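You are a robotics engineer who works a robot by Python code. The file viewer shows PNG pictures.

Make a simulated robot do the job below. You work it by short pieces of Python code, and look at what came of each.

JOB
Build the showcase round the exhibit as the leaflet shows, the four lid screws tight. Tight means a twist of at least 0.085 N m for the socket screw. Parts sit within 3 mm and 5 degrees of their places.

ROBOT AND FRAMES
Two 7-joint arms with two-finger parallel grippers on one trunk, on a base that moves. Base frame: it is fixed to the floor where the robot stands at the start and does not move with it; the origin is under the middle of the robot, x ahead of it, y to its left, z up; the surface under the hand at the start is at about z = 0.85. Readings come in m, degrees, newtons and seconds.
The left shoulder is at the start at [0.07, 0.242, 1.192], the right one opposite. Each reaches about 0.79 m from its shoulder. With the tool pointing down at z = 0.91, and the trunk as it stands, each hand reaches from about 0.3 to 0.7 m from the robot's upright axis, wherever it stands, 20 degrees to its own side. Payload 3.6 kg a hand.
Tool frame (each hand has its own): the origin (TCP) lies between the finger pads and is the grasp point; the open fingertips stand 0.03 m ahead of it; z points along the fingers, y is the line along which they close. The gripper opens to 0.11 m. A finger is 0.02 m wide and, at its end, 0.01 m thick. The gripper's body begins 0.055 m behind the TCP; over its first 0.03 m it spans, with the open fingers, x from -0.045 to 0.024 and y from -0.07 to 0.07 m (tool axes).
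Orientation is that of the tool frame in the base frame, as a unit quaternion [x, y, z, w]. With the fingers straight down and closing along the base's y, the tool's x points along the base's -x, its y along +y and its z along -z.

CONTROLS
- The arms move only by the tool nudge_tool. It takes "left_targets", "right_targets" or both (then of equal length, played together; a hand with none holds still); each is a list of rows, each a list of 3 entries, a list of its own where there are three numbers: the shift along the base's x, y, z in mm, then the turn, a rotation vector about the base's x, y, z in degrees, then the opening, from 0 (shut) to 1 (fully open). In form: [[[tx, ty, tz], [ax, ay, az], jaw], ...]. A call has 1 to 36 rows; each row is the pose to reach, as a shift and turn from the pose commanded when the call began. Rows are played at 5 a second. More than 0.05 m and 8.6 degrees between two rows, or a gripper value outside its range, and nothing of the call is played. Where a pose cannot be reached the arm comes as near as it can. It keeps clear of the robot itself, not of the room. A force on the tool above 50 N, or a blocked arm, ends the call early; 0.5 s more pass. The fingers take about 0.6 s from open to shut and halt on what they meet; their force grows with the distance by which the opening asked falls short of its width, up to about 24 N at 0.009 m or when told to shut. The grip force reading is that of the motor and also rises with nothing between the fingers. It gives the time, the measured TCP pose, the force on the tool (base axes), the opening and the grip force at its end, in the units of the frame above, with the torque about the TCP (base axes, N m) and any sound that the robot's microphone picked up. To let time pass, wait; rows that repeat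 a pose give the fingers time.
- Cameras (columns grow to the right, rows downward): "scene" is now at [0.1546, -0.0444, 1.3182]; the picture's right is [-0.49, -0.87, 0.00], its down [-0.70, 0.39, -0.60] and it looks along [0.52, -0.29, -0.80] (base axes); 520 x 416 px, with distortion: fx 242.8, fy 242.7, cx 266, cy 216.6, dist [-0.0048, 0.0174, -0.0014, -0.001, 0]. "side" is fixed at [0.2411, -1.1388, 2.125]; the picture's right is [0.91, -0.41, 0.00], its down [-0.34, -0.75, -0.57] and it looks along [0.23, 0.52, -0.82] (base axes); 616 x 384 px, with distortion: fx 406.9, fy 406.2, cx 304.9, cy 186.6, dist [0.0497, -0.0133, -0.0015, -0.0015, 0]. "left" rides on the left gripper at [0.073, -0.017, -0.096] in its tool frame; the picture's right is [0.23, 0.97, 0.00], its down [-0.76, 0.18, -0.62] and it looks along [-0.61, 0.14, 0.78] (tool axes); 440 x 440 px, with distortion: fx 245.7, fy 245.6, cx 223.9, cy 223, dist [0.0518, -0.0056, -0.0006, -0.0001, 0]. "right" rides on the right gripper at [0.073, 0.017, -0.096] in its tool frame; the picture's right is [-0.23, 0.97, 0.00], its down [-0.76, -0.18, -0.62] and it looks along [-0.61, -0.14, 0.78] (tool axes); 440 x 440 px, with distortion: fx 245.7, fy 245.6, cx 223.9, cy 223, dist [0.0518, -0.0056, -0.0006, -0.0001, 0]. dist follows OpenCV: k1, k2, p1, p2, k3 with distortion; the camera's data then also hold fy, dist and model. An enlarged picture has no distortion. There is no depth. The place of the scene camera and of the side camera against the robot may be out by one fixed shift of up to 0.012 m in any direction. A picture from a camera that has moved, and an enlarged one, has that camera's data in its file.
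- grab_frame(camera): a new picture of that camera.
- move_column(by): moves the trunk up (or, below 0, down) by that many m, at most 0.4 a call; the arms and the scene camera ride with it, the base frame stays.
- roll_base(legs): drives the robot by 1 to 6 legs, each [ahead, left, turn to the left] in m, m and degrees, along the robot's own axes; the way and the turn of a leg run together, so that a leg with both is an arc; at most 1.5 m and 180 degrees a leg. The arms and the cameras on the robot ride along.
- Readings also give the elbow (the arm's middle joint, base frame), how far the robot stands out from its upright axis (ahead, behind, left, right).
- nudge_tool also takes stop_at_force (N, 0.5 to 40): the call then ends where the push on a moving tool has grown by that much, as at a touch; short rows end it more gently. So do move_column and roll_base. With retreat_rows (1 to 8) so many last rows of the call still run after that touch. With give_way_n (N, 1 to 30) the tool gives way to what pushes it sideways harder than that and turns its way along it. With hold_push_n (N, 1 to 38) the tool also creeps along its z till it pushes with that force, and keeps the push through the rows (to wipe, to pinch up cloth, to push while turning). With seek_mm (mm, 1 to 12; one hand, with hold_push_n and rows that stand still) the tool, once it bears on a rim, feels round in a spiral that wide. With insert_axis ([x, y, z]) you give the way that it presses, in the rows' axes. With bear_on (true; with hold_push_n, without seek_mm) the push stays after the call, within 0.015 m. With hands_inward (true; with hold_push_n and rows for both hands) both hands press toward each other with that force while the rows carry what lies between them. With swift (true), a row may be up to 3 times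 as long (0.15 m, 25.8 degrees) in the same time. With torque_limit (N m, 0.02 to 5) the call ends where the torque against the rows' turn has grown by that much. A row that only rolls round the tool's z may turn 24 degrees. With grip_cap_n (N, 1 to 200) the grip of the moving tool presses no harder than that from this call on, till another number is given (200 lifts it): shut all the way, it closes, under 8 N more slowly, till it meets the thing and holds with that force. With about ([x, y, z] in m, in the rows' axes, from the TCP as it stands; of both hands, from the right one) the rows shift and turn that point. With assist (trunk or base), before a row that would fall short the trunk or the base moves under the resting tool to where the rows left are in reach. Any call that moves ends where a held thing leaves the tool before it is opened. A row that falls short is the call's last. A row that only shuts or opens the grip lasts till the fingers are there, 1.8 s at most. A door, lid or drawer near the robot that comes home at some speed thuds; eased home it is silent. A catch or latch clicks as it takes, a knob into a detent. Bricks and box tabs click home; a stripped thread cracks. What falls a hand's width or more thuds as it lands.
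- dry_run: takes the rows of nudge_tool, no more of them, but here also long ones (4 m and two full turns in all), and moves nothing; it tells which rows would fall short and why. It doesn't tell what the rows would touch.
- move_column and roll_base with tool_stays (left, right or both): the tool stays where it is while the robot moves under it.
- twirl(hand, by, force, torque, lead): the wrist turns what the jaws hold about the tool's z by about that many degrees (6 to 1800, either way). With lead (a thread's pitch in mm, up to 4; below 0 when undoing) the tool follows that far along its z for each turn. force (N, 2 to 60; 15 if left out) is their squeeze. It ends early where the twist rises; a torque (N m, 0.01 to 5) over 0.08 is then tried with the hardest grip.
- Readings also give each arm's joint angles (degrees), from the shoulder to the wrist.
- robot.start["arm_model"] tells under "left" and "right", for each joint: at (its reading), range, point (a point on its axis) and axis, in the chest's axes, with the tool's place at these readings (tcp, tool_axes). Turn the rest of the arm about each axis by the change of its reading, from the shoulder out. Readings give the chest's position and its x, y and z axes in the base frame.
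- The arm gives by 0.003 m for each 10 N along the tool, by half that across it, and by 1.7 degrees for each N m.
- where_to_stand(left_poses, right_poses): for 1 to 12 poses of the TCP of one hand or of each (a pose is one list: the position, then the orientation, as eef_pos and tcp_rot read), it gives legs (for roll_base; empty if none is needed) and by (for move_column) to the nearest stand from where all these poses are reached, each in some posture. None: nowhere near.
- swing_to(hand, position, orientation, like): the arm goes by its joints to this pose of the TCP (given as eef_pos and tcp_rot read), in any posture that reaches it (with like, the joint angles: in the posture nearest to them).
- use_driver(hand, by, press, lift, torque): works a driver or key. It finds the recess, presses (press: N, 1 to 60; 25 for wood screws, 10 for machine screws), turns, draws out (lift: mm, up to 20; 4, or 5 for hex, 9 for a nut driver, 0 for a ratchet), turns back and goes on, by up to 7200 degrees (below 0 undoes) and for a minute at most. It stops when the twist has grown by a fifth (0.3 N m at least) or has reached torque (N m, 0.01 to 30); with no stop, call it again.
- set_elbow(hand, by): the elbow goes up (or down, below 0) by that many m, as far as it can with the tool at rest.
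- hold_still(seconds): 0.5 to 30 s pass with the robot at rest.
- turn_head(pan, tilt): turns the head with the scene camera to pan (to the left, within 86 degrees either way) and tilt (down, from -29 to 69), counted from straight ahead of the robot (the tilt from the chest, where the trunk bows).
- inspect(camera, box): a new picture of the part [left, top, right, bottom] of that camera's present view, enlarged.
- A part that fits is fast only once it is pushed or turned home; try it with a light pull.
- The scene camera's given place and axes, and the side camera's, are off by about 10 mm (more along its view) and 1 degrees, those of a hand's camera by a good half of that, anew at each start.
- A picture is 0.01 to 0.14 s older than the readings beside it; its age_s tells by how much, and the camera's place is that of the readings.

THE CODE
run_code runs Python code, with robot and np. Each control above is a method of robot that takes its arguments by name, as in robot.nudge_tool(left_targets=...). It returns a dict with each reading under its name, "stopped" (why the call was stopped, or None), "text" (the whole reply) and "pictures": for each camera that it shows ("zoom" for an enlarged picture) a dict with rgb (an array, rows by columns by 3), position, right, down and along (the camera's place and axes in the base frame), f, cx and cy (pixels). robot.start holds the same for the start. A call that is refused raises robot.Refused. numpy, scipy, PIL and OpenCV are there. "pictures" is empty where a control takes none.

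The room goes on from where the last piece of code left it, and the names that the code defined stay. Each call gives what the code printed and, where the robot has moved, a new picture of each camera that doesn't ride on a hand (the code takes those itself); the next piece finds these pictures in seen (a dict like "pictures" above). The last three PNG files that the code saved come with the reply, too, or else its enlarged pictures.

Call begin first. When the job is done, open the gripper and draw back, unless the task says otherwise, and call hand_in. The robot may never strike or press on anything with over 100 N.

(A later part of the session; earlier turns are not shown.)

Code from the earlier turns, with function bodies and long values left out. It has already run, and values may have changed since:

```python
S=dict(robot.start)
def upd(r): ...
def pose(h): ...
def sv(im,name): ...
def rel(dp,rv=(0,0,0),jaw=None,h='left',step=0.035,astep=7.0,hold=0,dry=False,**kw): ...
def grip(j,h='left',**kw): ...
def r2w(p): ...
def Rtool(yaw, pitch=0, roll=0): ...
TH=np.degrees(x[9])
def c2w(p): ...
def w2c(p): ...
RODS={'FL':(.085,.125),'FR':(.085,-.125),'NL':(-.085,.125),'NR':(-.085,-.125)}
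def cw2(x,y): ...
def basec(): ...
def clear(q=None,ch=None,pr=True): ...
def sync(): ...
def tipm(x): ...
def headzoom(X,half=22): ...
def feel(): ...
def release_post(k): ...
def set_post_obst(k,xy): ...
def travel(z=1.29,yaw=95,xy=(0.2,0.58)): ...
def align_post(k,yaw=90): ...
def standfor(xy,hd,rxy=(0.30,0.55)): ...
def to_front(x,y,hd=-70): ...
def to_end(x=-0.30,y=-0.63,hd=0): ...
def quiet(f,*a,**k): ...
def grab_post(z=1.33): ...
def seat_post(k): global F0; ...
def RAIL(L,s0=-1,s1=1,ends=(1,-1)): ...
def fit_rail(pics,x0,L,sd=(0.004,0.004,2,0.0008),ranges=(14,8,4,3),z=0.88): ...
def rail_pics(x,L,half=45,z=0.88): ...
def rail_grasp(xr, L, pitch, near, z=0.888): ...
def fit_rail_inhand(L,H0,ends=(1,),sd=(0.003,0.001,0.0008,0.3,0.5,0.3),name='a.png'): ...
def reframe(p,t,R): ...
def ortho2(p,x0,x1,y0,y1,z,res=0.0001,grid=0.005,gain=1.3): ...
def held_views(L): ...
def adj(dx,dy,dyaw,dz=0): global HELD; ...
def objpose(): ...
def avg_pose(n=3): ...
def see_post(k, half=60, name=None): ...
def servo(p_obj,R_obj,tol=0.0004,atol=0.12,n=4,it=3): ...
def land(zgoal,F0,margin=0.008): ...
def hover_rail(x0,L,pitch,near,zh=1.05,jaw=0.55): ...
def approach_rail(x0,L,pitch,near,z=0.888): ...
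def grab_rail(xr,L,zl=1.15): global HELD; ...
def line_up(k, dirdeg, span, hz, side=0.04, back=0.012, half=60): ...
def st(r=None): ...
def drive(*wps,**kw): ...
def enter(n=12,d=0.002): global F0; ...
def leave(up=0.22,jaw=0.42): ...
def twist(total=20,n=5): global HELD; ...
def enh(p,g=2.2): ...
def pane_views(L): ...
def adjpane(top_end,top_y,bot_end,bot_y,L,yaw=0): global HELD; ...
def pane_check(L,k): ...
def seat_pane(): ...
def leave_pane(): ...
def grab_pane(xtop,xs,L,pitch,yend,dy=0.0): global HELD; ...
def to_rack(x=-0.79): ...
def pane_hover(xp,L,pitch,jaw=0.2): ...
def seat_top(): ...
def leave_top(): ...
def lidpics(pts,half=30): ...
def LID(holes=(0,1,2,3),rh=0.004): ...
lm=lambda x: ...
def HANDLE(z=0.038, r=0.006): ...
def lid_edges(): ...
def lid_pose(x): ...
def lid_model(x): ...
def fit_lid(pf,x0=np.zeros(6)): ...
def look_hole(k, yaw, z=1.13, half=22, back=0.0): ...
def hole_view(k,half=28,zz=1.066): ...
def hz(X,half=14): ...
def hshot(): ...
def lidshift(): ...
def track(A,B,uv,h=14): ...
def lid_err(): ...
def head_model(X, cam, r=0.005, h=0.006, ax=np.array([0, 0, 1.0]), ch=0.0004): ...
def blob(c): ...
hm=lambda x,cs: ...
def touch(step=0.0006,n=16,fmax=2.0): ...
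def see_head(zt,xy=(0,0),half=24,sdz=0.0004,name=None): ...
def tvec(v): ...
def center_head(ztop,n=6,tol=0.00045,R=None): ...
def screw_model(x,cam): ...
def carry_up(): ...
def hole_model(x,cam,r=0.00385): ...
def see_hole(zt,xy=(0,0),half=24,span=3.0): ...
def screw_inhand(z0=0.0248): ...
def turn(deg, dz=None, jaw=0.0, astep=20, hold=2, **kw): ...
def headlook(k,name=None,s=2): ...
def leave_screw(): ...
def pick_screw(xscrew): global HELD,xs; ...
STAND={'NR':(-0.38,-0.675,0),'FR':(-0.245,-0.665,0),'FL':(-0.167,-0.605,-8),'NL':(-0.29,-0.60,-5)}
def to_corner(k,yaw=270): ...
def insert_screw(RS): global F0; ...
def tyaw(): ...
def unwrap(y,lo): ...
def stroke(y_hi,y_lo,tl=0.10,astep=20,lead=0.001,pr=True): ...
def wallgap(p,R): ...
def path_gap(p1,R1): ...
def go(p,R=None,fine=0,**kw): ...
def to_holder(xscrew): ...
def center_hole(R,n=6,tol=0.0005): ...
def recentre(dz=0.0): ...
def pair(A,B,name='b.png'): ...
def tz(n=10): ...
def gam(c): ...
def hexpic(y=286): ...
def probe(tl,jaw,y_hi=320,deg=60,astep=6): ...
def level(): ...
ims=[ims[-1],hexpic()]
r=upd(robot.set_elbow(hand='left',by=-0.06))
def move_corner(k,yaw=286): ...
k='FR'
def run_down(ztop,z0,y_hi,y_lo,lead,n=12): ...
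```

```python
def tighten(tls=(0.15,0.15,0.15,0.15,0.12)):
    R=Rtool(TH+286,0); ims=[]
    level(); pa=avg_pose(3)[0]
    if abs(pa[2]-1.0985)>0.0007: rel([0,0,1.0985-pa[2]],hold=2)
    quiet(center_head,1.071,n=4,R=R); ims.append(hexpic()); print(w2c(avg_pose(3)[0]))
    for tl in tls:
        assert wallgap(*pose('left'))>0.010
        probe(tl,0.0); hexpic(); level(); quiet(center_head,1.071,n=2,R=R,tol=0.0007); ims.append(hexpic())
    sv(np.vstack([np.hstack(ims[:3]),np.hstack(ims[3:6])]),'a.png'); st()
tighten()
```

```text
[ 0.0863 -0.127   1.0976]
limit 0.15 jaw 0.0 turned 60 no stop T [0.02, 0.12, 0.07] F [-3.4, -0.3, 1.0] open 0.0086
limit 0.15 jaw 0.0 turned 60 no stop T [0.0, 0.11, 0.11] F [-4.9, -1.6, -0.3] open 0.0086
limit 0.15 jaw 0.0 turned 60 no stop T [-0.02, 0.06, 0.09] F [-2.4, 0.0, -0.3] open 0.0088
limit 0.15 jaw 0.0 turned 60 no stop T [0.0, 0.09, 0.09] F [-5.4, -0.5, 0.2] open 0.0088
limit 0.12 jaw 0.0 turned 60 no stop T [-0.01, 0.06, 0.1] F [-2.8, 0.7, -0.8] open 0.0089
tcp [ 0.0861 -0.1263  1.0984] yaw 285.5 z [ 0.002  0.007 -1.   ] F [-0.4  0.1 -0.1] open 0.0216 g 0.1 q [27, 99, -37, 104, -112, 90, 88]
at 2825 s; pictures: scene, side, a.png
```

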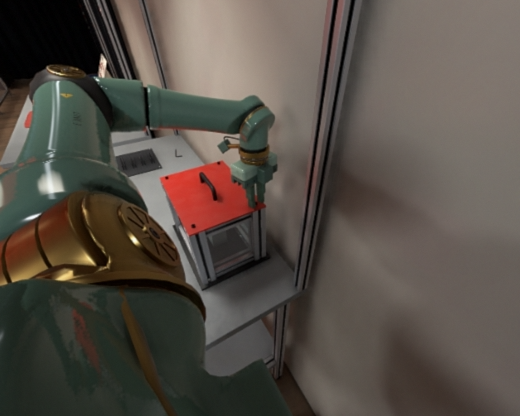

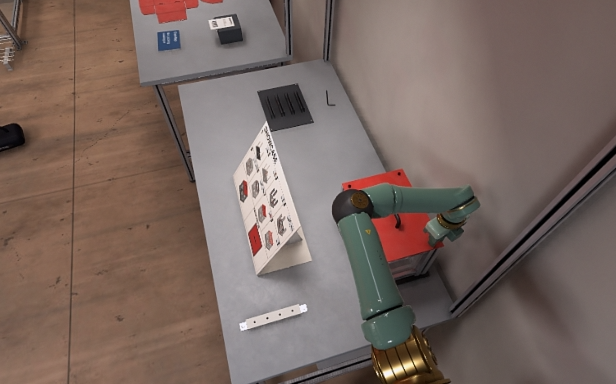

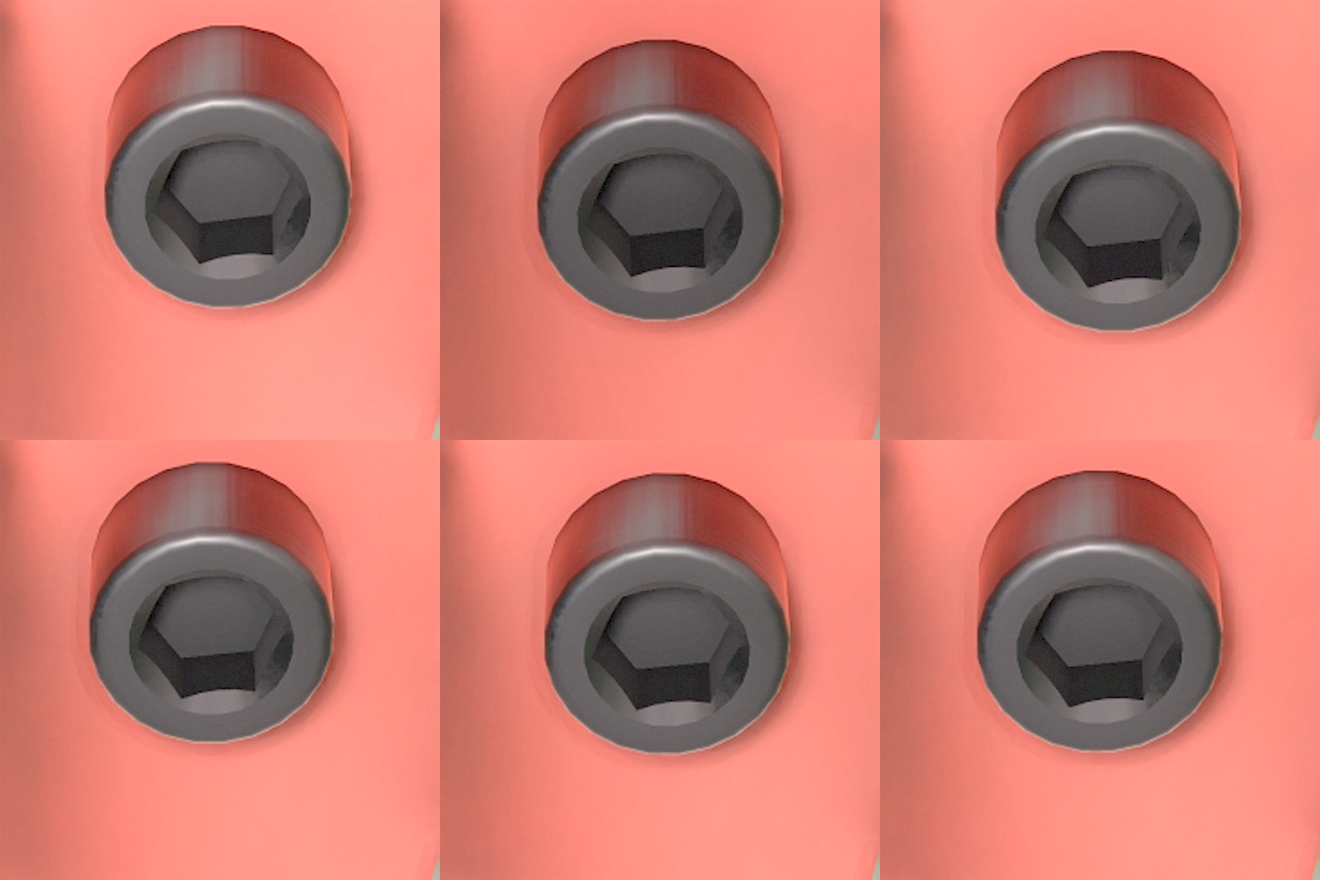

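```python
ims=[hexpic()]
for tl,astep in ((0.10,6),(0.12,12),(0.14,20)):
    probe(tl,0.0,astep=astep,y_hi=340,deg=90); hexpic(); level()
x,_=center_head(1.071,n=3,R=Rtool(TH+286,0)); ims.append(hexpic())
rel([0,0,0.0012],hold=2); x,_=center_head(1.071,n=3,R=Rtool(TH+286,0))
for tl,astep in ((0.12,6),(0.14,12)):
    probe(tl,0.0,astep=astep,y_hi=340,deg=90); hexpic(); level()
ims.append(hexpic()); sv(np.hstack(ims),'a.png'); st()
```

```text
limit 0.1 jaw 0.0 turned 22 stopped in row 5 (le T [-0.02, 0.04, 0.03] F [-0.9, 0.4, -0.7] open 0.009
limit 0.12 jaw 0.0 turned 90 no stop T [0.02, 0.04, 0.04] F [-0.7, 0.3, -0.3] open 0.0087
limit 0.14 jaw 0.0 turned 90 no stop T [-0.01, 0.02, 0.07] F [-0.5, -0.9, 0.0] open 0.0089
  head in tool mm [-1.23  0.34 29.38] tilt [-0.    0.09  0.14]
  head in tool mm [-0.18 -0.52 28.74] tilt [-0.    0.1   0.12]
  head in tool mm [ 0.17 -0.43 29.72] tilt [0.02 0.09 0.14]
limit 0.12 jaw 0.0 turned 11 stopped in row 4 (le T [0.03, 0.0, -0.03] F [-0.2, -0.1, 1.4] open 0.0079
limit 0.14 jaw 0.0 turned 20 stopped in row 4 (le T [-0.05, 0.0, 0.01] F [0.0, -0.2, 0.7] open 0.008
tcp [ 0.0869 -0.1249  1.0991] yaw 286.2 z [-0.001 -0.    -1.   ] F [-1.5 -0.3  0.2] open 0.0217 g 0.1 q [25, 99, -35, 103, -112, 91, 88]
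at 2872 s; pictures: scene, side, a.png
```

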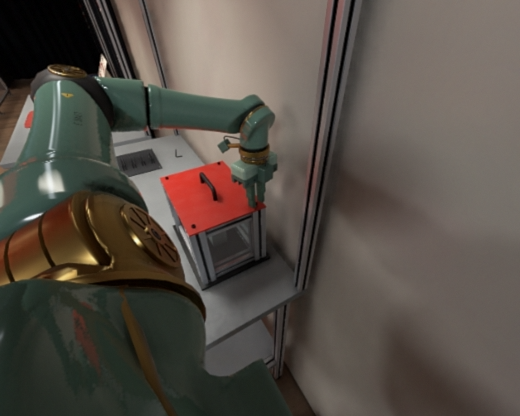

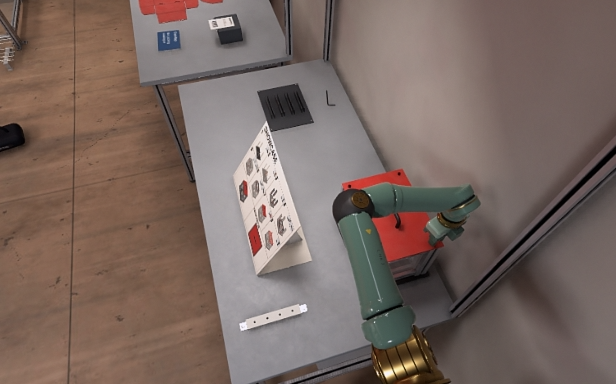

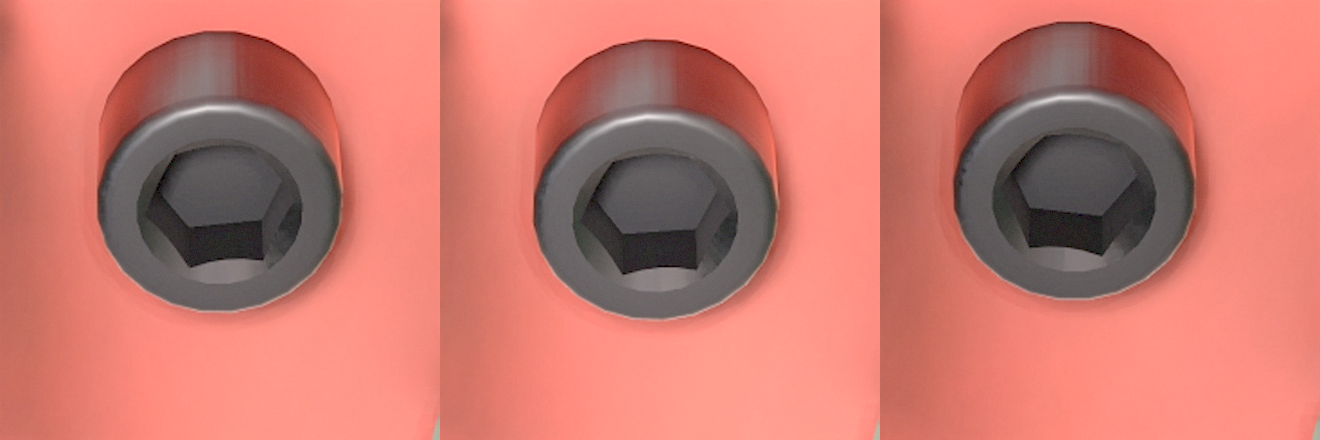

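```python
def head_at(zt=0.0297,n=4):
    R=Rtool(TH+286,0); hexpic(); level()
    for i in range(n):
        pa=avg_pose(2)[0]; x,im=quiet(see_head,pa[2]-1.070,sdz=0.001); e=np.array([x[0],x[1]+0.0003,x[2]-zt])
        if np.abs(e).max()<0.0006 or i==n-1: break
        rel(tvec(np.clip(e,-0.0015,0.0015))*0.75,hold=3)
    print('  head',(x*1000).round(1),'tcp z %.4f'%pa[2])
def tighten(tls=(0.15,0.15,0.15,0.16,0.12)):
    head_at(); ims=[hexpic()]
    for tl in tls:
        assert wallgap(*pose('left'))>0.010
        probe(tl,0.0,astep=9,y_hi=335,deg=80); head_at(); ims.append(hexpic())
    sv(np.vstack([np.hstack(ims[:3]),np.hstack(ims[3:6])]),'a.png'); st()
tighten()
```

```text
head [-0.2 -0.1 29.9] tcp z 1.0992
limit 0.15 jaw 0.0 turned 20 stopped in row 4 (le T [0.0, 0.02, 0.02] F [0.9, -1.0, 1.8] open 0.0079
  head [ 0.2  0.  29.4] tcp z 1.0981
limit 0.15 jaw 0.0 turned 80 no stop T [0.03, -0.01, 0.1] F [0.1, -0.5, 0.9] open 0.008
  head [-0.1  0.1 29.6] tcp z 1.0985
limit 0.15 jaw 0.0 turned 80 no stop T [-0.04, 0.1, 0.05] F [-3.6, -0.7, 0.1] open 0.0087
  head [ 0.  -0.6 29.9] tcp z 1.0980
limit 0.16 jaw 0.0 turned 80 no stop T [0.03, 0.04, 0.0] F [-0.8, 0.2, 1.3] open 0.0084
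  head [ 0.1 -0.  29.5] tcp z 1.0989
limit 0.12 jaw 0.0 turned 80 no stop T [0.02, 0.14, 0.1] F [-5.0, 0.4, 0.9] open 0.0084
  head [-0.3 -0.1 29.9] tcp z 1.0992
tcp [ 0.0867 -0.1256  1.0994] yaw 285.8 z [ 0.001 -0.004 -1.   ] F [0.  0.4 0.9] open 0.0225 g 0.1 q [22, 100, -33, 103, -110, 88, 88]
at 2957 s; pictures: scene, side, a.png
```

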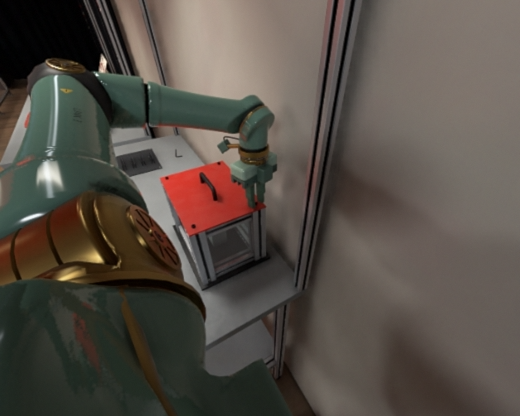

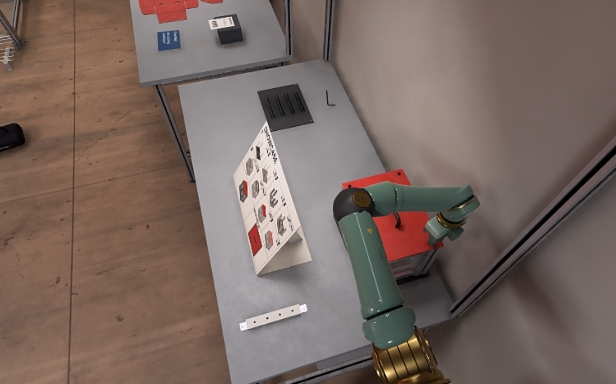

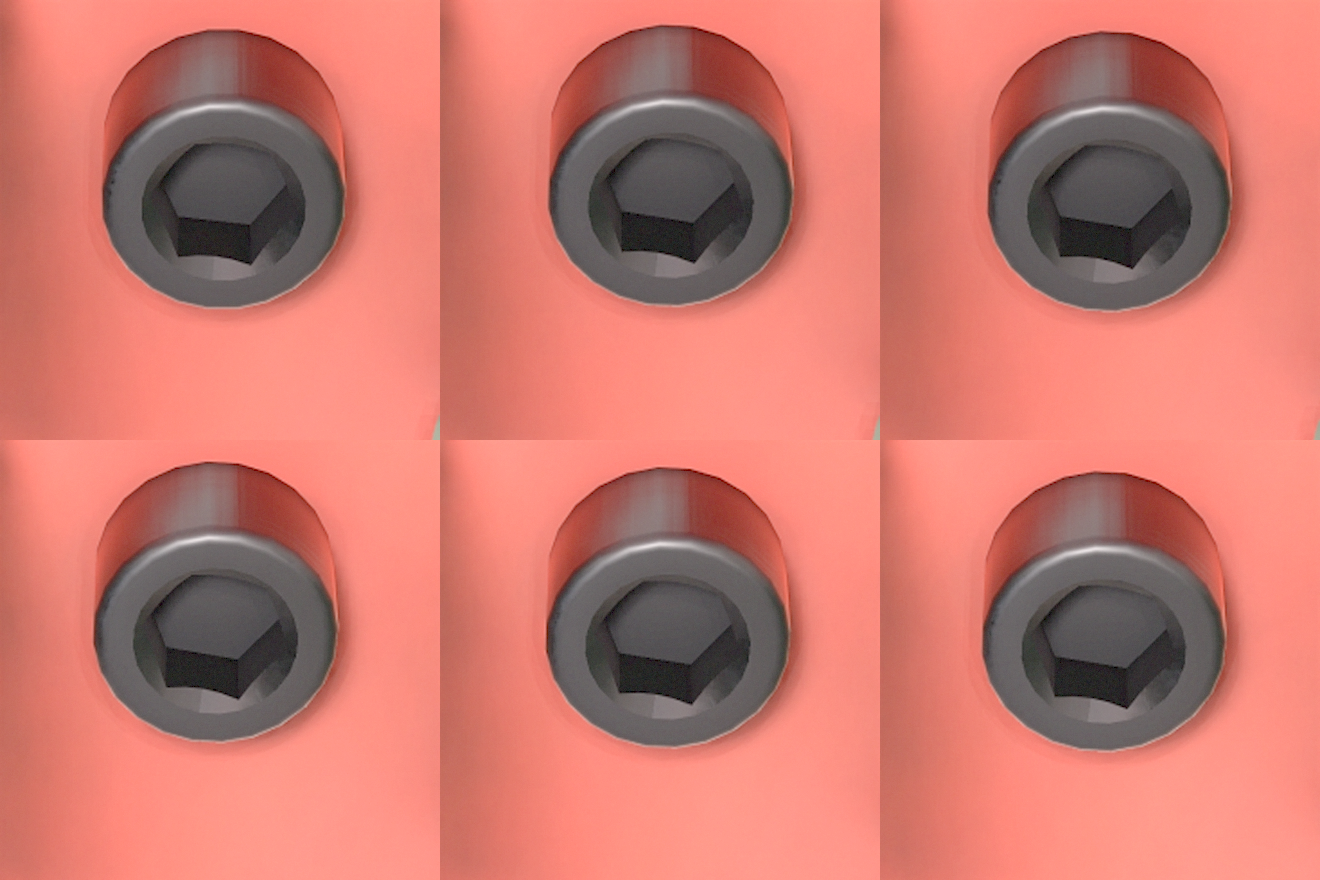

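```python
leave_screw(); k='NR'; move_corner(k); print(S["left joints allow a turn about the tool's z of"])
run_down(1.0725,1.1000,335,120,0.0005,n=6)
```

```text
tcp [ 0.0844 -0.1268  1.0991] yaw 285.8 z [-0.001 -0.002 -1.   ] F [-0.3  1.2  1. ] open 0.0225 g 0.0 q [22, 100, -33, 103, -110, 88, 88]
tcp [ 0.0859 -0.1257  1.2093] yaw 285.8 z [ 0.001 -0.003 -1.   ] F [ 0.6  0.7 -0.4] open 0.0225 g 0.0 q [21, 107, -18, 102, -107, 105, 79]
tcp [-0.0418 -0.1272  1.2182] yaw 285.8 z [ 0.002  0.    -1.   ] F [ 0.7  0.6 -0.1] open 0.0225 g 0.1 q [49, 130, -53, 120, -94, 92, 75]
tcp [-0.1687 -0.0826  1.2213] yaw 285.7 z [-0.001  0.001 -1.   ] F [-0.3 -0.  -0.7] open 0.0225 g 0.1 q [63, 147, -71, 119, -96, 95, 51]
base [-0.3768 -0.6739 -0.4069] None []
tcp [-0.0894 -0.1245  1.2006] yaw 286.2 z [-0.    -0.005 -1.   ] F [0.1 0.  0.2] open 0.0225 g 0.0 q [46, 111, -44, 108, -107, 104, 77]
   clearance ['upper:leaflet 0.284', 'fore:wall 0.211', 'wrist:NR 0.207']
tcp [-0.0826 -0.1256  1.1166] yaw 286.1 z [-0.003  0.008 -1.   ] F [ 0.9 -0.5  1.2] open 0.0225 g 0.0 q [45, 107, -56, 110, -109, 88, 86]
   clearance ['upper:leaflet 0.257', 'fore:NR 0.201', 'wrist:NR 0.125']
[260.0, -90.0]
  head in tool mm [-1.74 -1.61 48.44] tilt [-0.54 -0.02  0.06]
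  head in tool mm [ 0.01 -0.41 47.64] tilt [ 0.19  0.04 -0.01]
  head in tool mm [ 0.3  -0.83 29.72] tilt [ 0.19  0.   -0.03]
[-0.084  -0.1273  1.0996]
  335->120 z 1.0987 open 0.0092 [-3.6  4.2  0.2] [0.08 0.1  0.01] 
  335->166 z 1.0988 open 0.0091 [0.4 0.3 0. ] [ 0.01 -0.01  0.05] stopped in row 15 (left hand): the torque grew by the amount asked; th
turned 384.04788748056274
at 3000 s; pictures: scene, side, a.png, b.png
```

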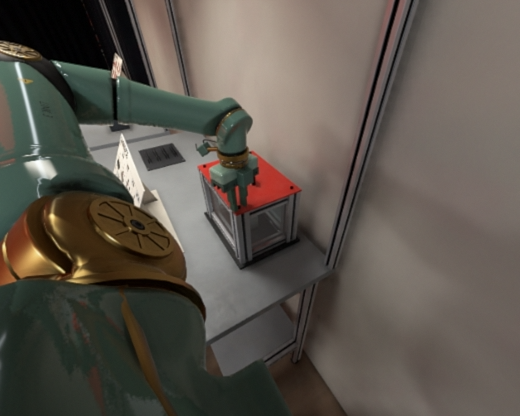

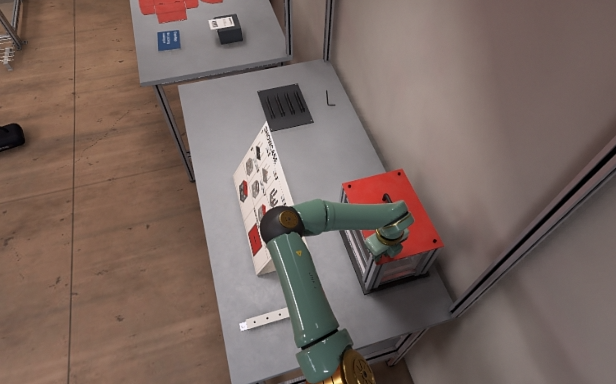

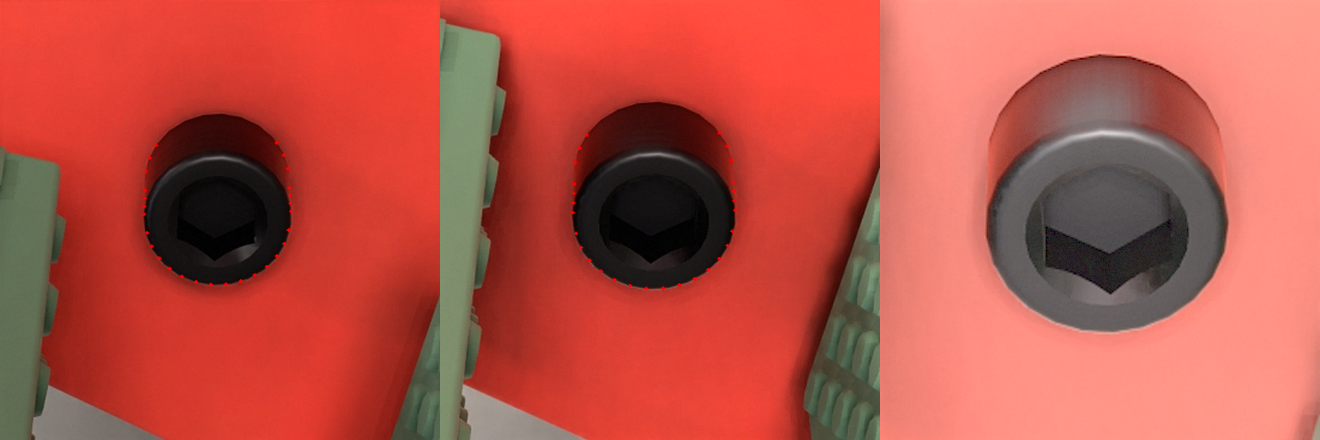

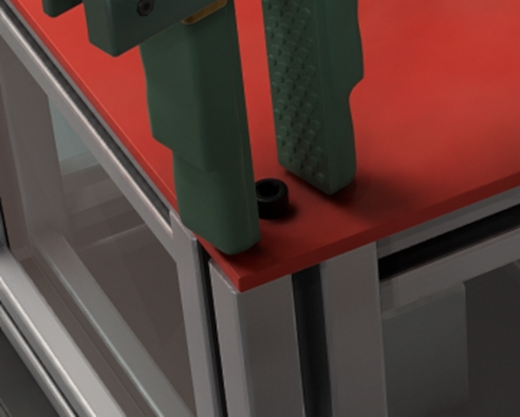

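```python
def tighten(tls=(0.12,0.14,0.15,0.15,0.15),zt=0.0302):
    head_at(zt); ims=[hexpic()]
    for tl in tls:
        assert wallgap(*pose('left'))>0.010
        probe(tl,0.0,astep=9,y_hi=335,deg=80); head_at(zt); ims.append(hexpic())
    sv(np.vstack([np.hstack(ims[:3]),np.hstack(ims[3:6])]),'a.png'); st()
tighten()
```

```text
head [-0.2  0.6 30.9] tcp z 1.0996
limit 0.12 jaw 0.0 turned 48 stopped in row 6 (le T [0.05, 0.07, 0.0] F [0.2, 0.2, 0.7] open 0.0082
  head [ 0.4 -0.3 30. ] tcp z 1.0991
limit 0.14 jaw 0.0 turned 80 no stop T [-0.03, 0.07, 0.08] F [-4.6, -0.4, -0.3] open 0.0084
  head [-0.3 -0.  30.3] tcp z 1.0992
limit 0.15 jaw 0.0 turned 80 no stop T [0.03, 0.08, 0.08] F [-3.2, 1.2, 1.3] open 0.0088
  head [-0.5 -0.6 30. ] tcp z 1.0985
limit 0.15 jaw 0.0 turned 80 no stop T [0.1, 0.08, 0.09] F [-2.1, 1.7, 2.0] open 0.0085
  head [ 0.1 -0.  30.1] tcp z 1.0988
limit 0.15 jaw 0.0 turned 80 no stop T [0.03, 0.02, 0.05] F [-1.3, -0.1, 0.9] open 0.0086
  head [-0.3  0.2 29.9] tcp z 1.0988
tcp [-0.0836 -0.1258  1.0992] yaw 286.4 z [ 0.001  0.001 -1.   ] F [ 0.1 -0.5 -1.1] open 0.0225 g 0.1 q [40, 107, -55, 109, -106, 83, 89]
at 3081 s; pictures: scene, side, a.png
```

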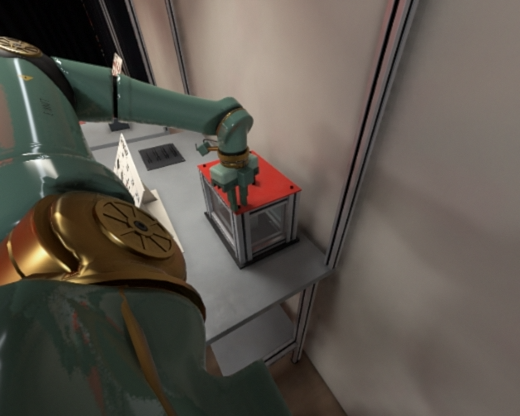

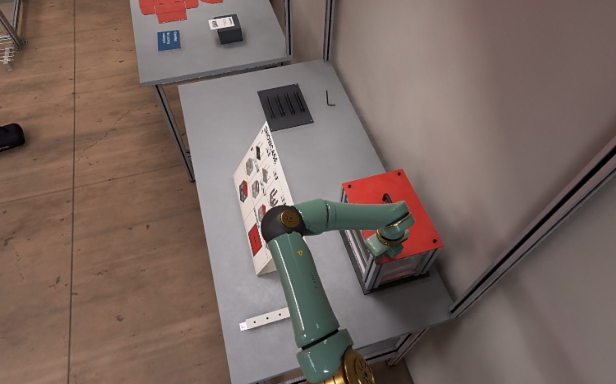

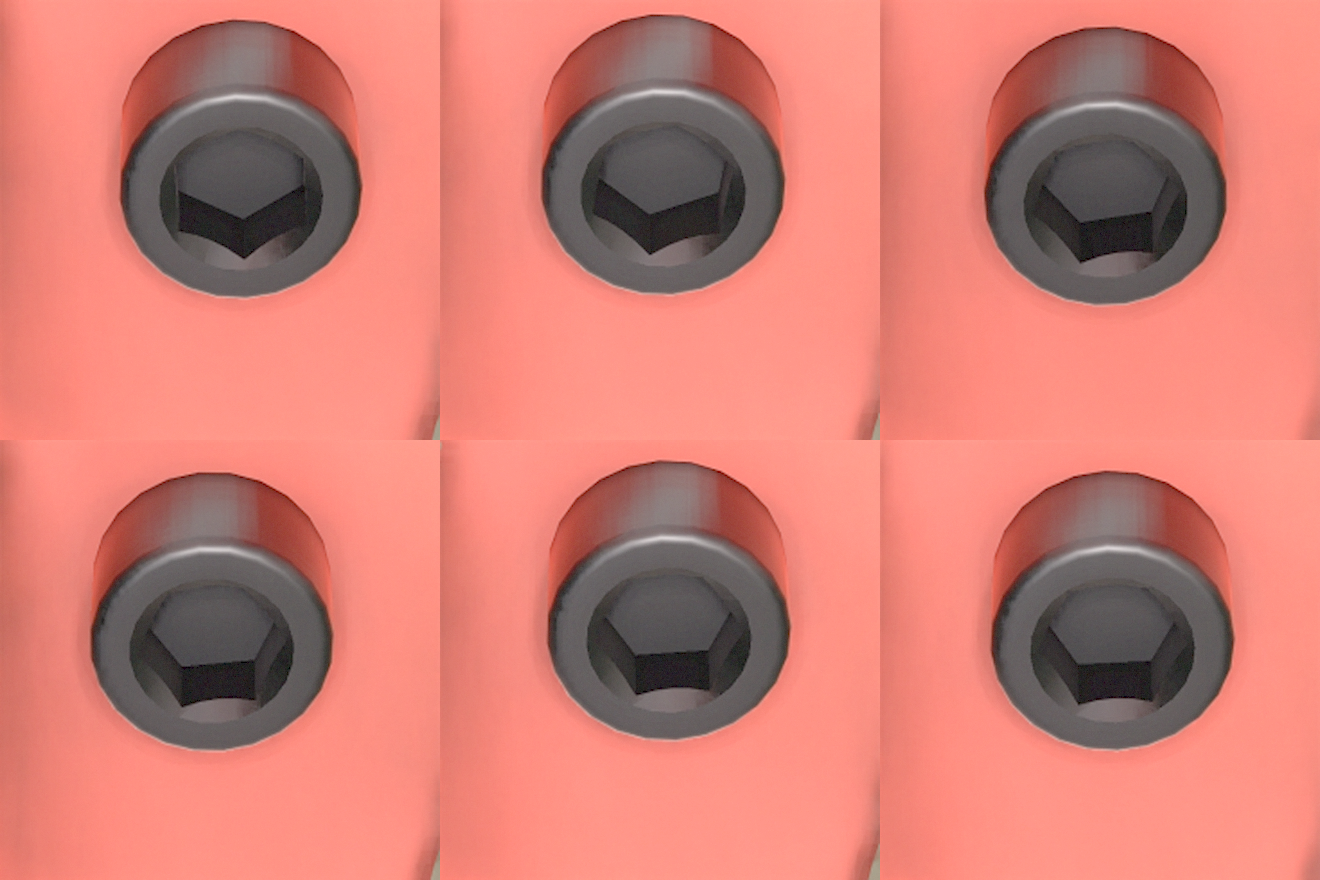

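```python
tighten((0.13,0.14,0.14,0.15,0.12),zt=0.0311)
```

```text
head [-0.4 -0.3 31.5] tcp z 1.0999
limit 0.13 jaw 0.0 turned 7 stopped in row 3 (le T [0.01, 0.0, 0.04] F [0.0, -0.3, -0.4] open 0.0078
  head [-0.1 -0.6 31.1] tcp z 1.1002
limit 0.14 jaw 0.0 turned 8 stopped in row 3 (le T [-0.02, 0.01, 0.02] F [-0.1, -0.2, -0.5] open 0.0078
  head [ 0.3  0.  31.4] tcp z 1.1001
limit 0.14 jaw 0.0 turned 8 stopped in row 3 (le T [-0.05, -0.02, 0.06] F [2.0, 0.4, -0.1] open 0.0078
  head [-0.  -0.2 31.2] tcp z 1.0992
limit 0.15 jaw 0.0 turned 69 stopped in row 9 (le T [0.01, 0.01, 0.07] F [-1.3, 0.0, 1.0] open 0.0079
  head [ 0.2  0.4 32. ] tcp z 1.1007
limit 0.12 jaw 0.0 turned 68 stopped in row 9 (le T [-0.03, 0.0, 0.05] F [-0.1, 0.9, 0.7] open 0.0077
  head [ 0.5  0.1 31.2] tcp z 1.1006
tcp [-0.0827 -0.1281  1.101 ] yaw 286.0 z [-0.004 -0.003 -1.   ] F [ 0.1 -0.5 -0.1] open 0.0216 g 0.0 q [34, 108, -51, 109, -103, 80, 88]
at 3156 s; pictures: scene, side, a.png
```

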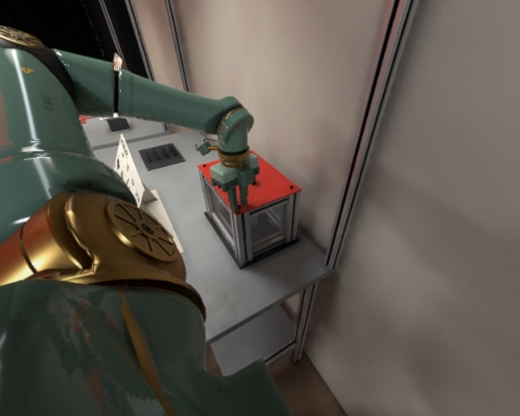

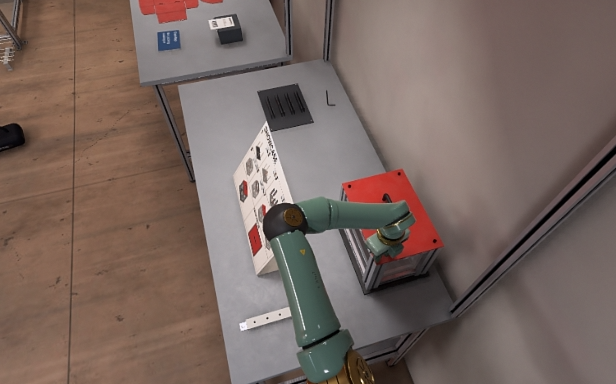

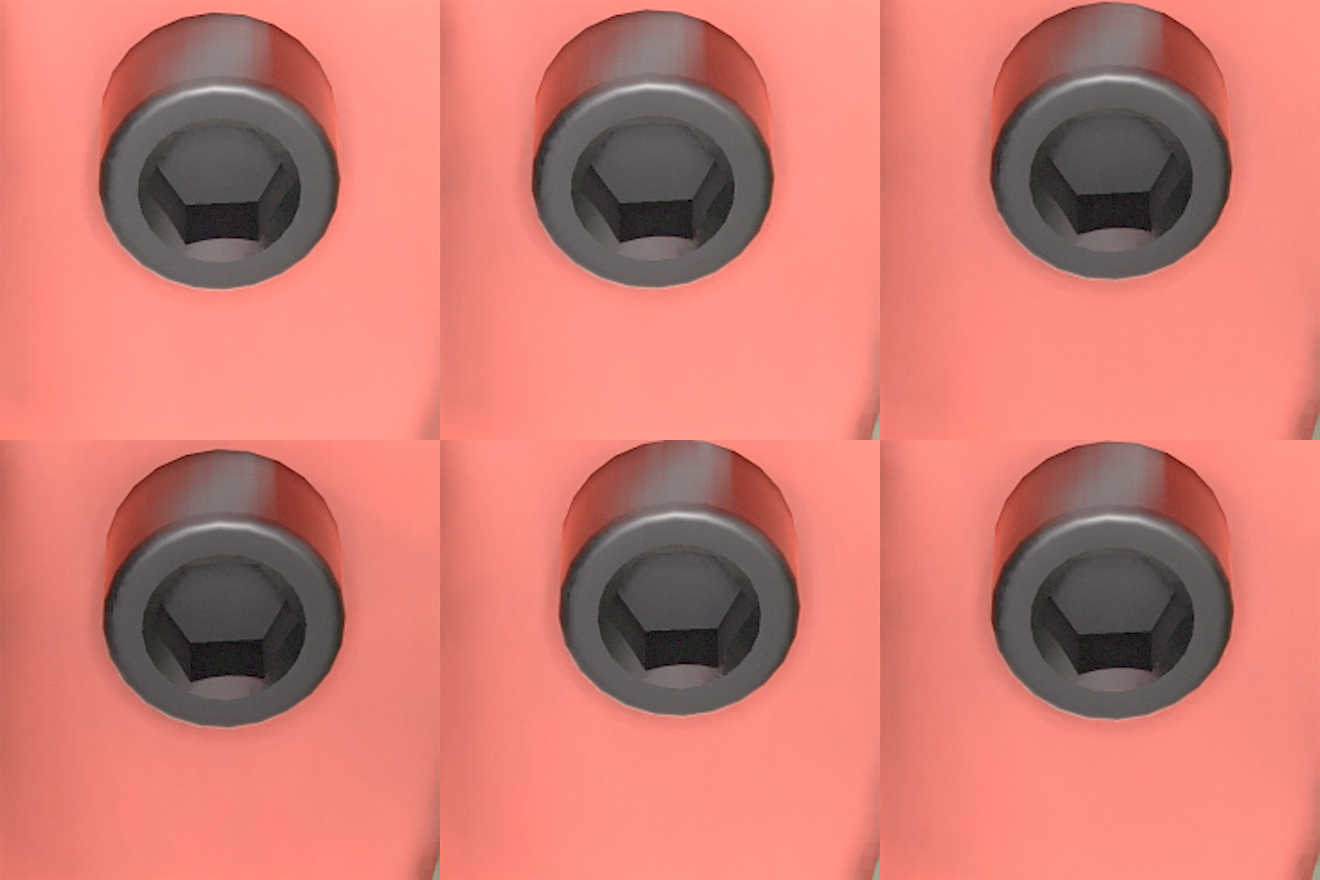

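```python
leave_screw(); k='FL'; move_corner(k); print(S["left joints allow a turn about the tool's z of"])
run_down(1.0730,1.1005,385,242,0.0006,n=9)
```

```text
tcp [-0.0847 -0.1277  1.1004] yaw 286.1 z [-0.005 -0.004 -1.   ] F [ 0.6 -0.5  0.6] open 0.0216 g 0.0 q [34, 108, -51, 109, -103, 80, 88]
tcp [-0.0846 -0.1271  1.2113] yaw 286.1 z [-0.005 -0.004 -1.   ] F [-0.4  1.1  0.1] open 0.0216 g 0.0 q [34, 116, -36, 107, -100, 98, 78]
tcp [-0.0823 -0.1284  1.22  ] yaw 286.0 z [-0.003 -0.003 -1.   ] F [ 0.6 -0.2  0. ] open 0.0216 g 0.0 q [33, 116, -34, 107, -99, 99, 77]
tcp [-0.2946 -0.0943  1.2175] yaw 285.9 z [ 0.003 -0.001 -1.   ] F [0.2 1.1 0. ] open 0.0216 g 0.0 q [66, 147, -72, 120, -98, 97, 51]
base [-0.164  -0.6099 -8.0069] None []
tcp [0.085  0.1234 1.199 ] yaw 285.8 z [ 0.002 -0.001 -1.   ] F [-0.2  0.3 -0.1] open 0.0216 g 0.0 q [50, 117, -65, 68, -99, 101, 37]
   clearance ['upper:framepost 0.152', 'fore:wall 0.038', 'wrist:wall 0.040']
tcp [0.084  0.1272 1.1168] yaw 286.2 z [ 0.003  0.002 -1.   ] F [-0.2  0.3  0.1] open 0.0216 g 0.1 q [59, 112, -80, 69, -96, 88, 43]
   clearance ['upper:framepost 0.151', 'fore:wall 0.039', 'wrist:wall 0.042']
[210.0, -130.0]
  head in tool mm [-3.88  0.38 47.19] tilt [ 0.01  0.17 -0.2 ]
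  head in tool mm [-0.38 -0.96 47.24] tilt [-0.43 -0.16 -0.18]
  head in tool mm [-0.83 -0.51 29.64] tilt [-0.4  -0.15 -0.18]
  head in tool mm [ 0.82 -0.   29.08] tilt [ 0.32 -0.16 -0.3 ]
  head in tool mm [-0.53  0.09 28.82] tilt [-0.01  0.18  0.32]
  head in tool mm [-0.02 -0.88 29.02] tilt [-0.01  0.18  0.31]
[0.0853 0.1241 1.0996]
  385->242 z 1.1006 open 0.0087 [-4.2 -0.6  0.3] [-0.    0.08  0.  ] 
  385->242 z 1.0994 open 0.0086 [-2.6  1.2 -0. ] [0.02 0.05 0.01] 
  385->241 z 1.0996 open 0.0091 [-2.9  0.9  0.4] [ 0.02  0.05 -0.01] 
  385->242 z 1.0988 open 0.0082 [1.  1.9 1.6] [ 0.06 -0.04  0.01] 
  385->251 z 1.0992 open 0.0093 [ 0.2 -0.2  0.3] [-0.02  0.03 -0.02] stopped in row 12 (left hand): the torque grew by the amount asked; th
turned 708.0710236171399
at 3228 s; pictures: scene, side, a.png, b.png
```

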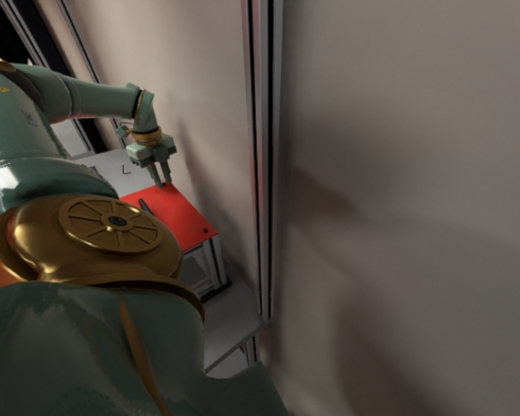

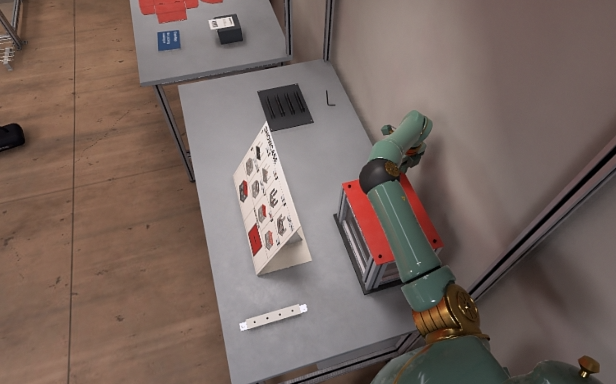

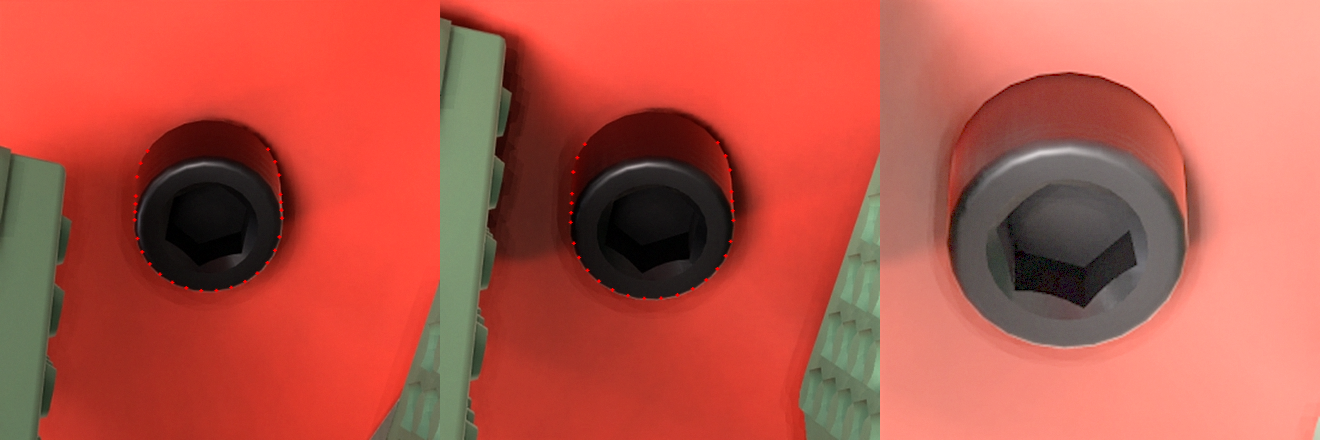

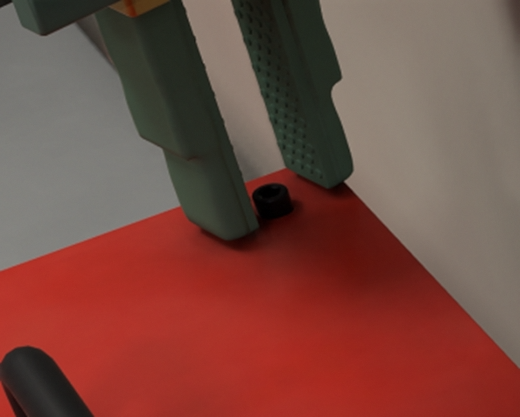

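```python
tighten((0.14,0.15,0.15,0.15,0.14),zt=0.0308)
```

```text
head [ 0.3 -0.7 30.4] tcp z 1.0989
limit 0.14 jaw 0.0 turned 37 stopped in row 5 (le T [-0.01, 0.0, 0.0] F [-0.5, -0.4, 0.7] open 0.008
  head [-0.2 -0.3 30.7] tcp z 1.1001
limit 0.15 jaw 0.0 turned 80 no stop T [-0.03, -0.02, 0.04] F [0.0, -0.3, 0.3] open 0.0086
  head [-0.4 -0.5 30.8] tcp z 1.0992
limit 0.15 jaw 0.0 turned 45 stopped in row 7 (le T [0.01, 0.08, 0.03] F [-0.6, -0.1, 1.4] open 0.0078
  head [ 0.6 -0.  30.5] tcp z 1.1001
limit 0.15 jaw 0.0 turned 80 no stop T [0.01, 0.03, 0.0] F [-3.1, 1.1, 0.5] open 0.0088
  head [ 0.1 -0.6 30.5] tcp z 1.1002
limit 0.14 jaw 0.0 turned 80 no stop T [0.0, 0.14, 0.0] F [-2.7, -1.0, -0.5] open 0.0088
  head [-0.5 -0.6 31. ] tcp z 1.1001
tcp [0.0865 0.1242 1.1002] yaw 286.0 z [ 0.001 -0.006 -1.   ] F [0.  0.7 0.5] open 0.0224 g 0.2 q [52, 112, -80, 69, -88, 82, 44]
at 3307 s; pictures: scene, side, a.png
```

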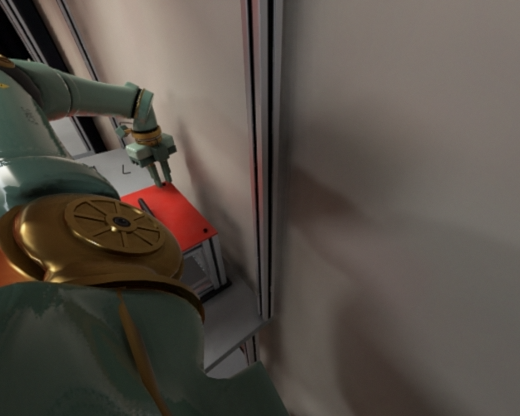

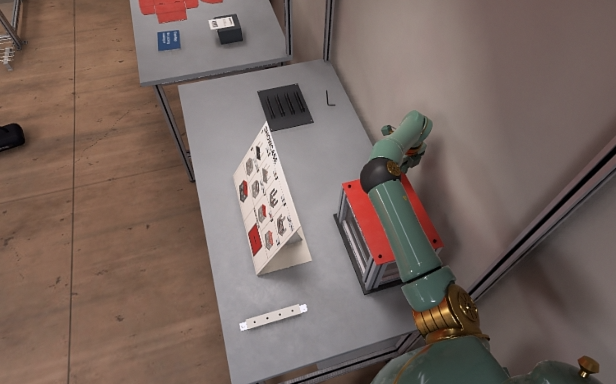

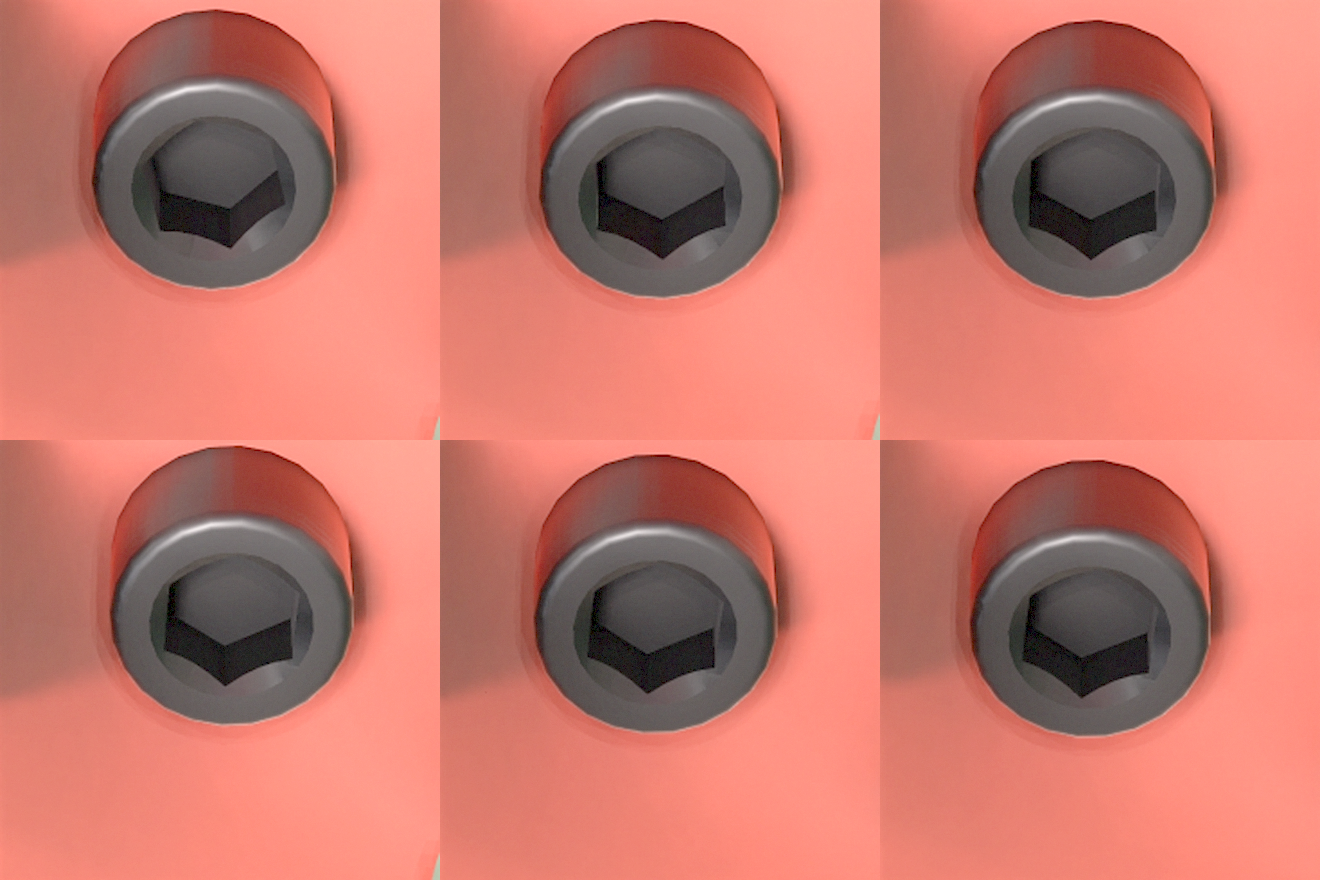

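```python
leave_screw(); k='NL'; move_corner(k)
R=Rtool(TH+286,0); x,im1=center_head(1.071,n=3,tol=0.0008,R=R); assert np.linalg.norm(x[:2])<0.003
pa=avg_pose(3)[0]; rel([0,0,1.1005-pa[2]],step=0.004,hold=3)
tighten((0.13,0.14,0.15,0.15,0.13),zt=0.031)
```

```text
tcp [0.0846 0.1241 1.1005] yaw 286.1 z [ 0.003 -0.007 -1.   ] F [-0.8 -0.   0.1] open 0.0224 g 0.0 q [52, 112, -80, 69, -88, 82, 44]
tcp [0.0856 0.124  1.2098] yaw 286.1 z [ 0.004 -0.005 -1.   ] F [ 0.3 -0.6 -0.5] open 0.0224 g 0.1 q [43, 118, -62, 66, -93, 100, 36]
tcp [-0.0393  0.1255  1.2202] yaw 286.1 z [-0.004 -0.    -1.   ] F [ 0.6 -0.7 -0.2] open 0.0224 g 0.1 q [55, 134, -78, 76, -90, 96, 27]
tcp [-0.0067 -0.0501  1.2192] yaw 286.1 z [-0.     0.004 -1.   ] F [-0.   0.2  0.2] open 0.0224 g 0.0 q [66, 147, -70, 122, -99, 98, 61]
base [-0.278  -0.6043 -6.0069] None []
tcp [-0.0856  0.126   1.2025] yaw 285.9 z [-0.002 -0.    -1.   ] F [-0.3  0.8 -0.1] open 0.0224 g 0.1 q [54, 122, -69, 74, -98, 100, 35]
   clearance ['upper:leaflet 0.265', 'fore:wall 0.206', 'wrist:NL 0.208']
tcp [-0.0829  0.1235  1.1177] yaw 285.9 z [-0.002  0.003 -1.   ] F [-0.8  0.5  0. ] open 0.0224 g 0.0 q [63, 118, -84, 77, -96, 87, 43]
   clearance ['upper:leaflet 0.230', 'fore:NL 0.200', 'wrist:NL 0.124']
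  head in tool mm [-1.67 -2.45 47.95] tilt [-0.11 -0.04  0.07]
  head in tool mm [-0.15 -0.34 47.99] tilt [-0.08 -0.11  0.07]
  head [-0.1 -0.4 31.4] tcp z 1.1011
limit 0.13 jaw 0.0 turned 80 no stop T [0.0, -0.05, -0.03] F [-1.0, 0.6, 0.4] open 0.0086
  head [-0.5 -0.4 31.5] tcp z 1.1003
limit 0.14 jaw 0.0 turned 80 no stop T [0.06, 0.03, -0.02] F [-1.5, 1.9, 0.6] open 0.0084
  head [-0.  -0.5 31.2] tcp z 1.1009
limit 0.15 jaw 0.0 turned 80 no stop T [-0.04, -0.01, 0.03] F [-1.6, -0.6, 0.1] open 0.0086
  head [ 0.  -0.3 31.2] tcp z 1.1005
limit 0.15 jaw 0.0 turned 80 no stop T [0.03, 0.03, 0.04] F [-3.3, 0.5, 0.4] open 0.0088
  head [-0.2 -0.8 30.9] tcp z 1.1002
limit 0.13 jaw 0.0 turned 80 no stop T [0.0, 0.08, 0.03] F [-3.9, 0.7, 1.0] open 0.0088
  head [-0.1 -0.4 30.4] tcp z 1.1000
tcp [-0.0849  0.1225  1.1003] yaw 286.3 z [-0.004  0.    -1.   ] F [ 0.2  0.7 -0.2] open 0.022 g 0.1 q [64, 117, -88, 77, -95, 83, 45]
at 3410 s; pictures: scene, side, a.png
```

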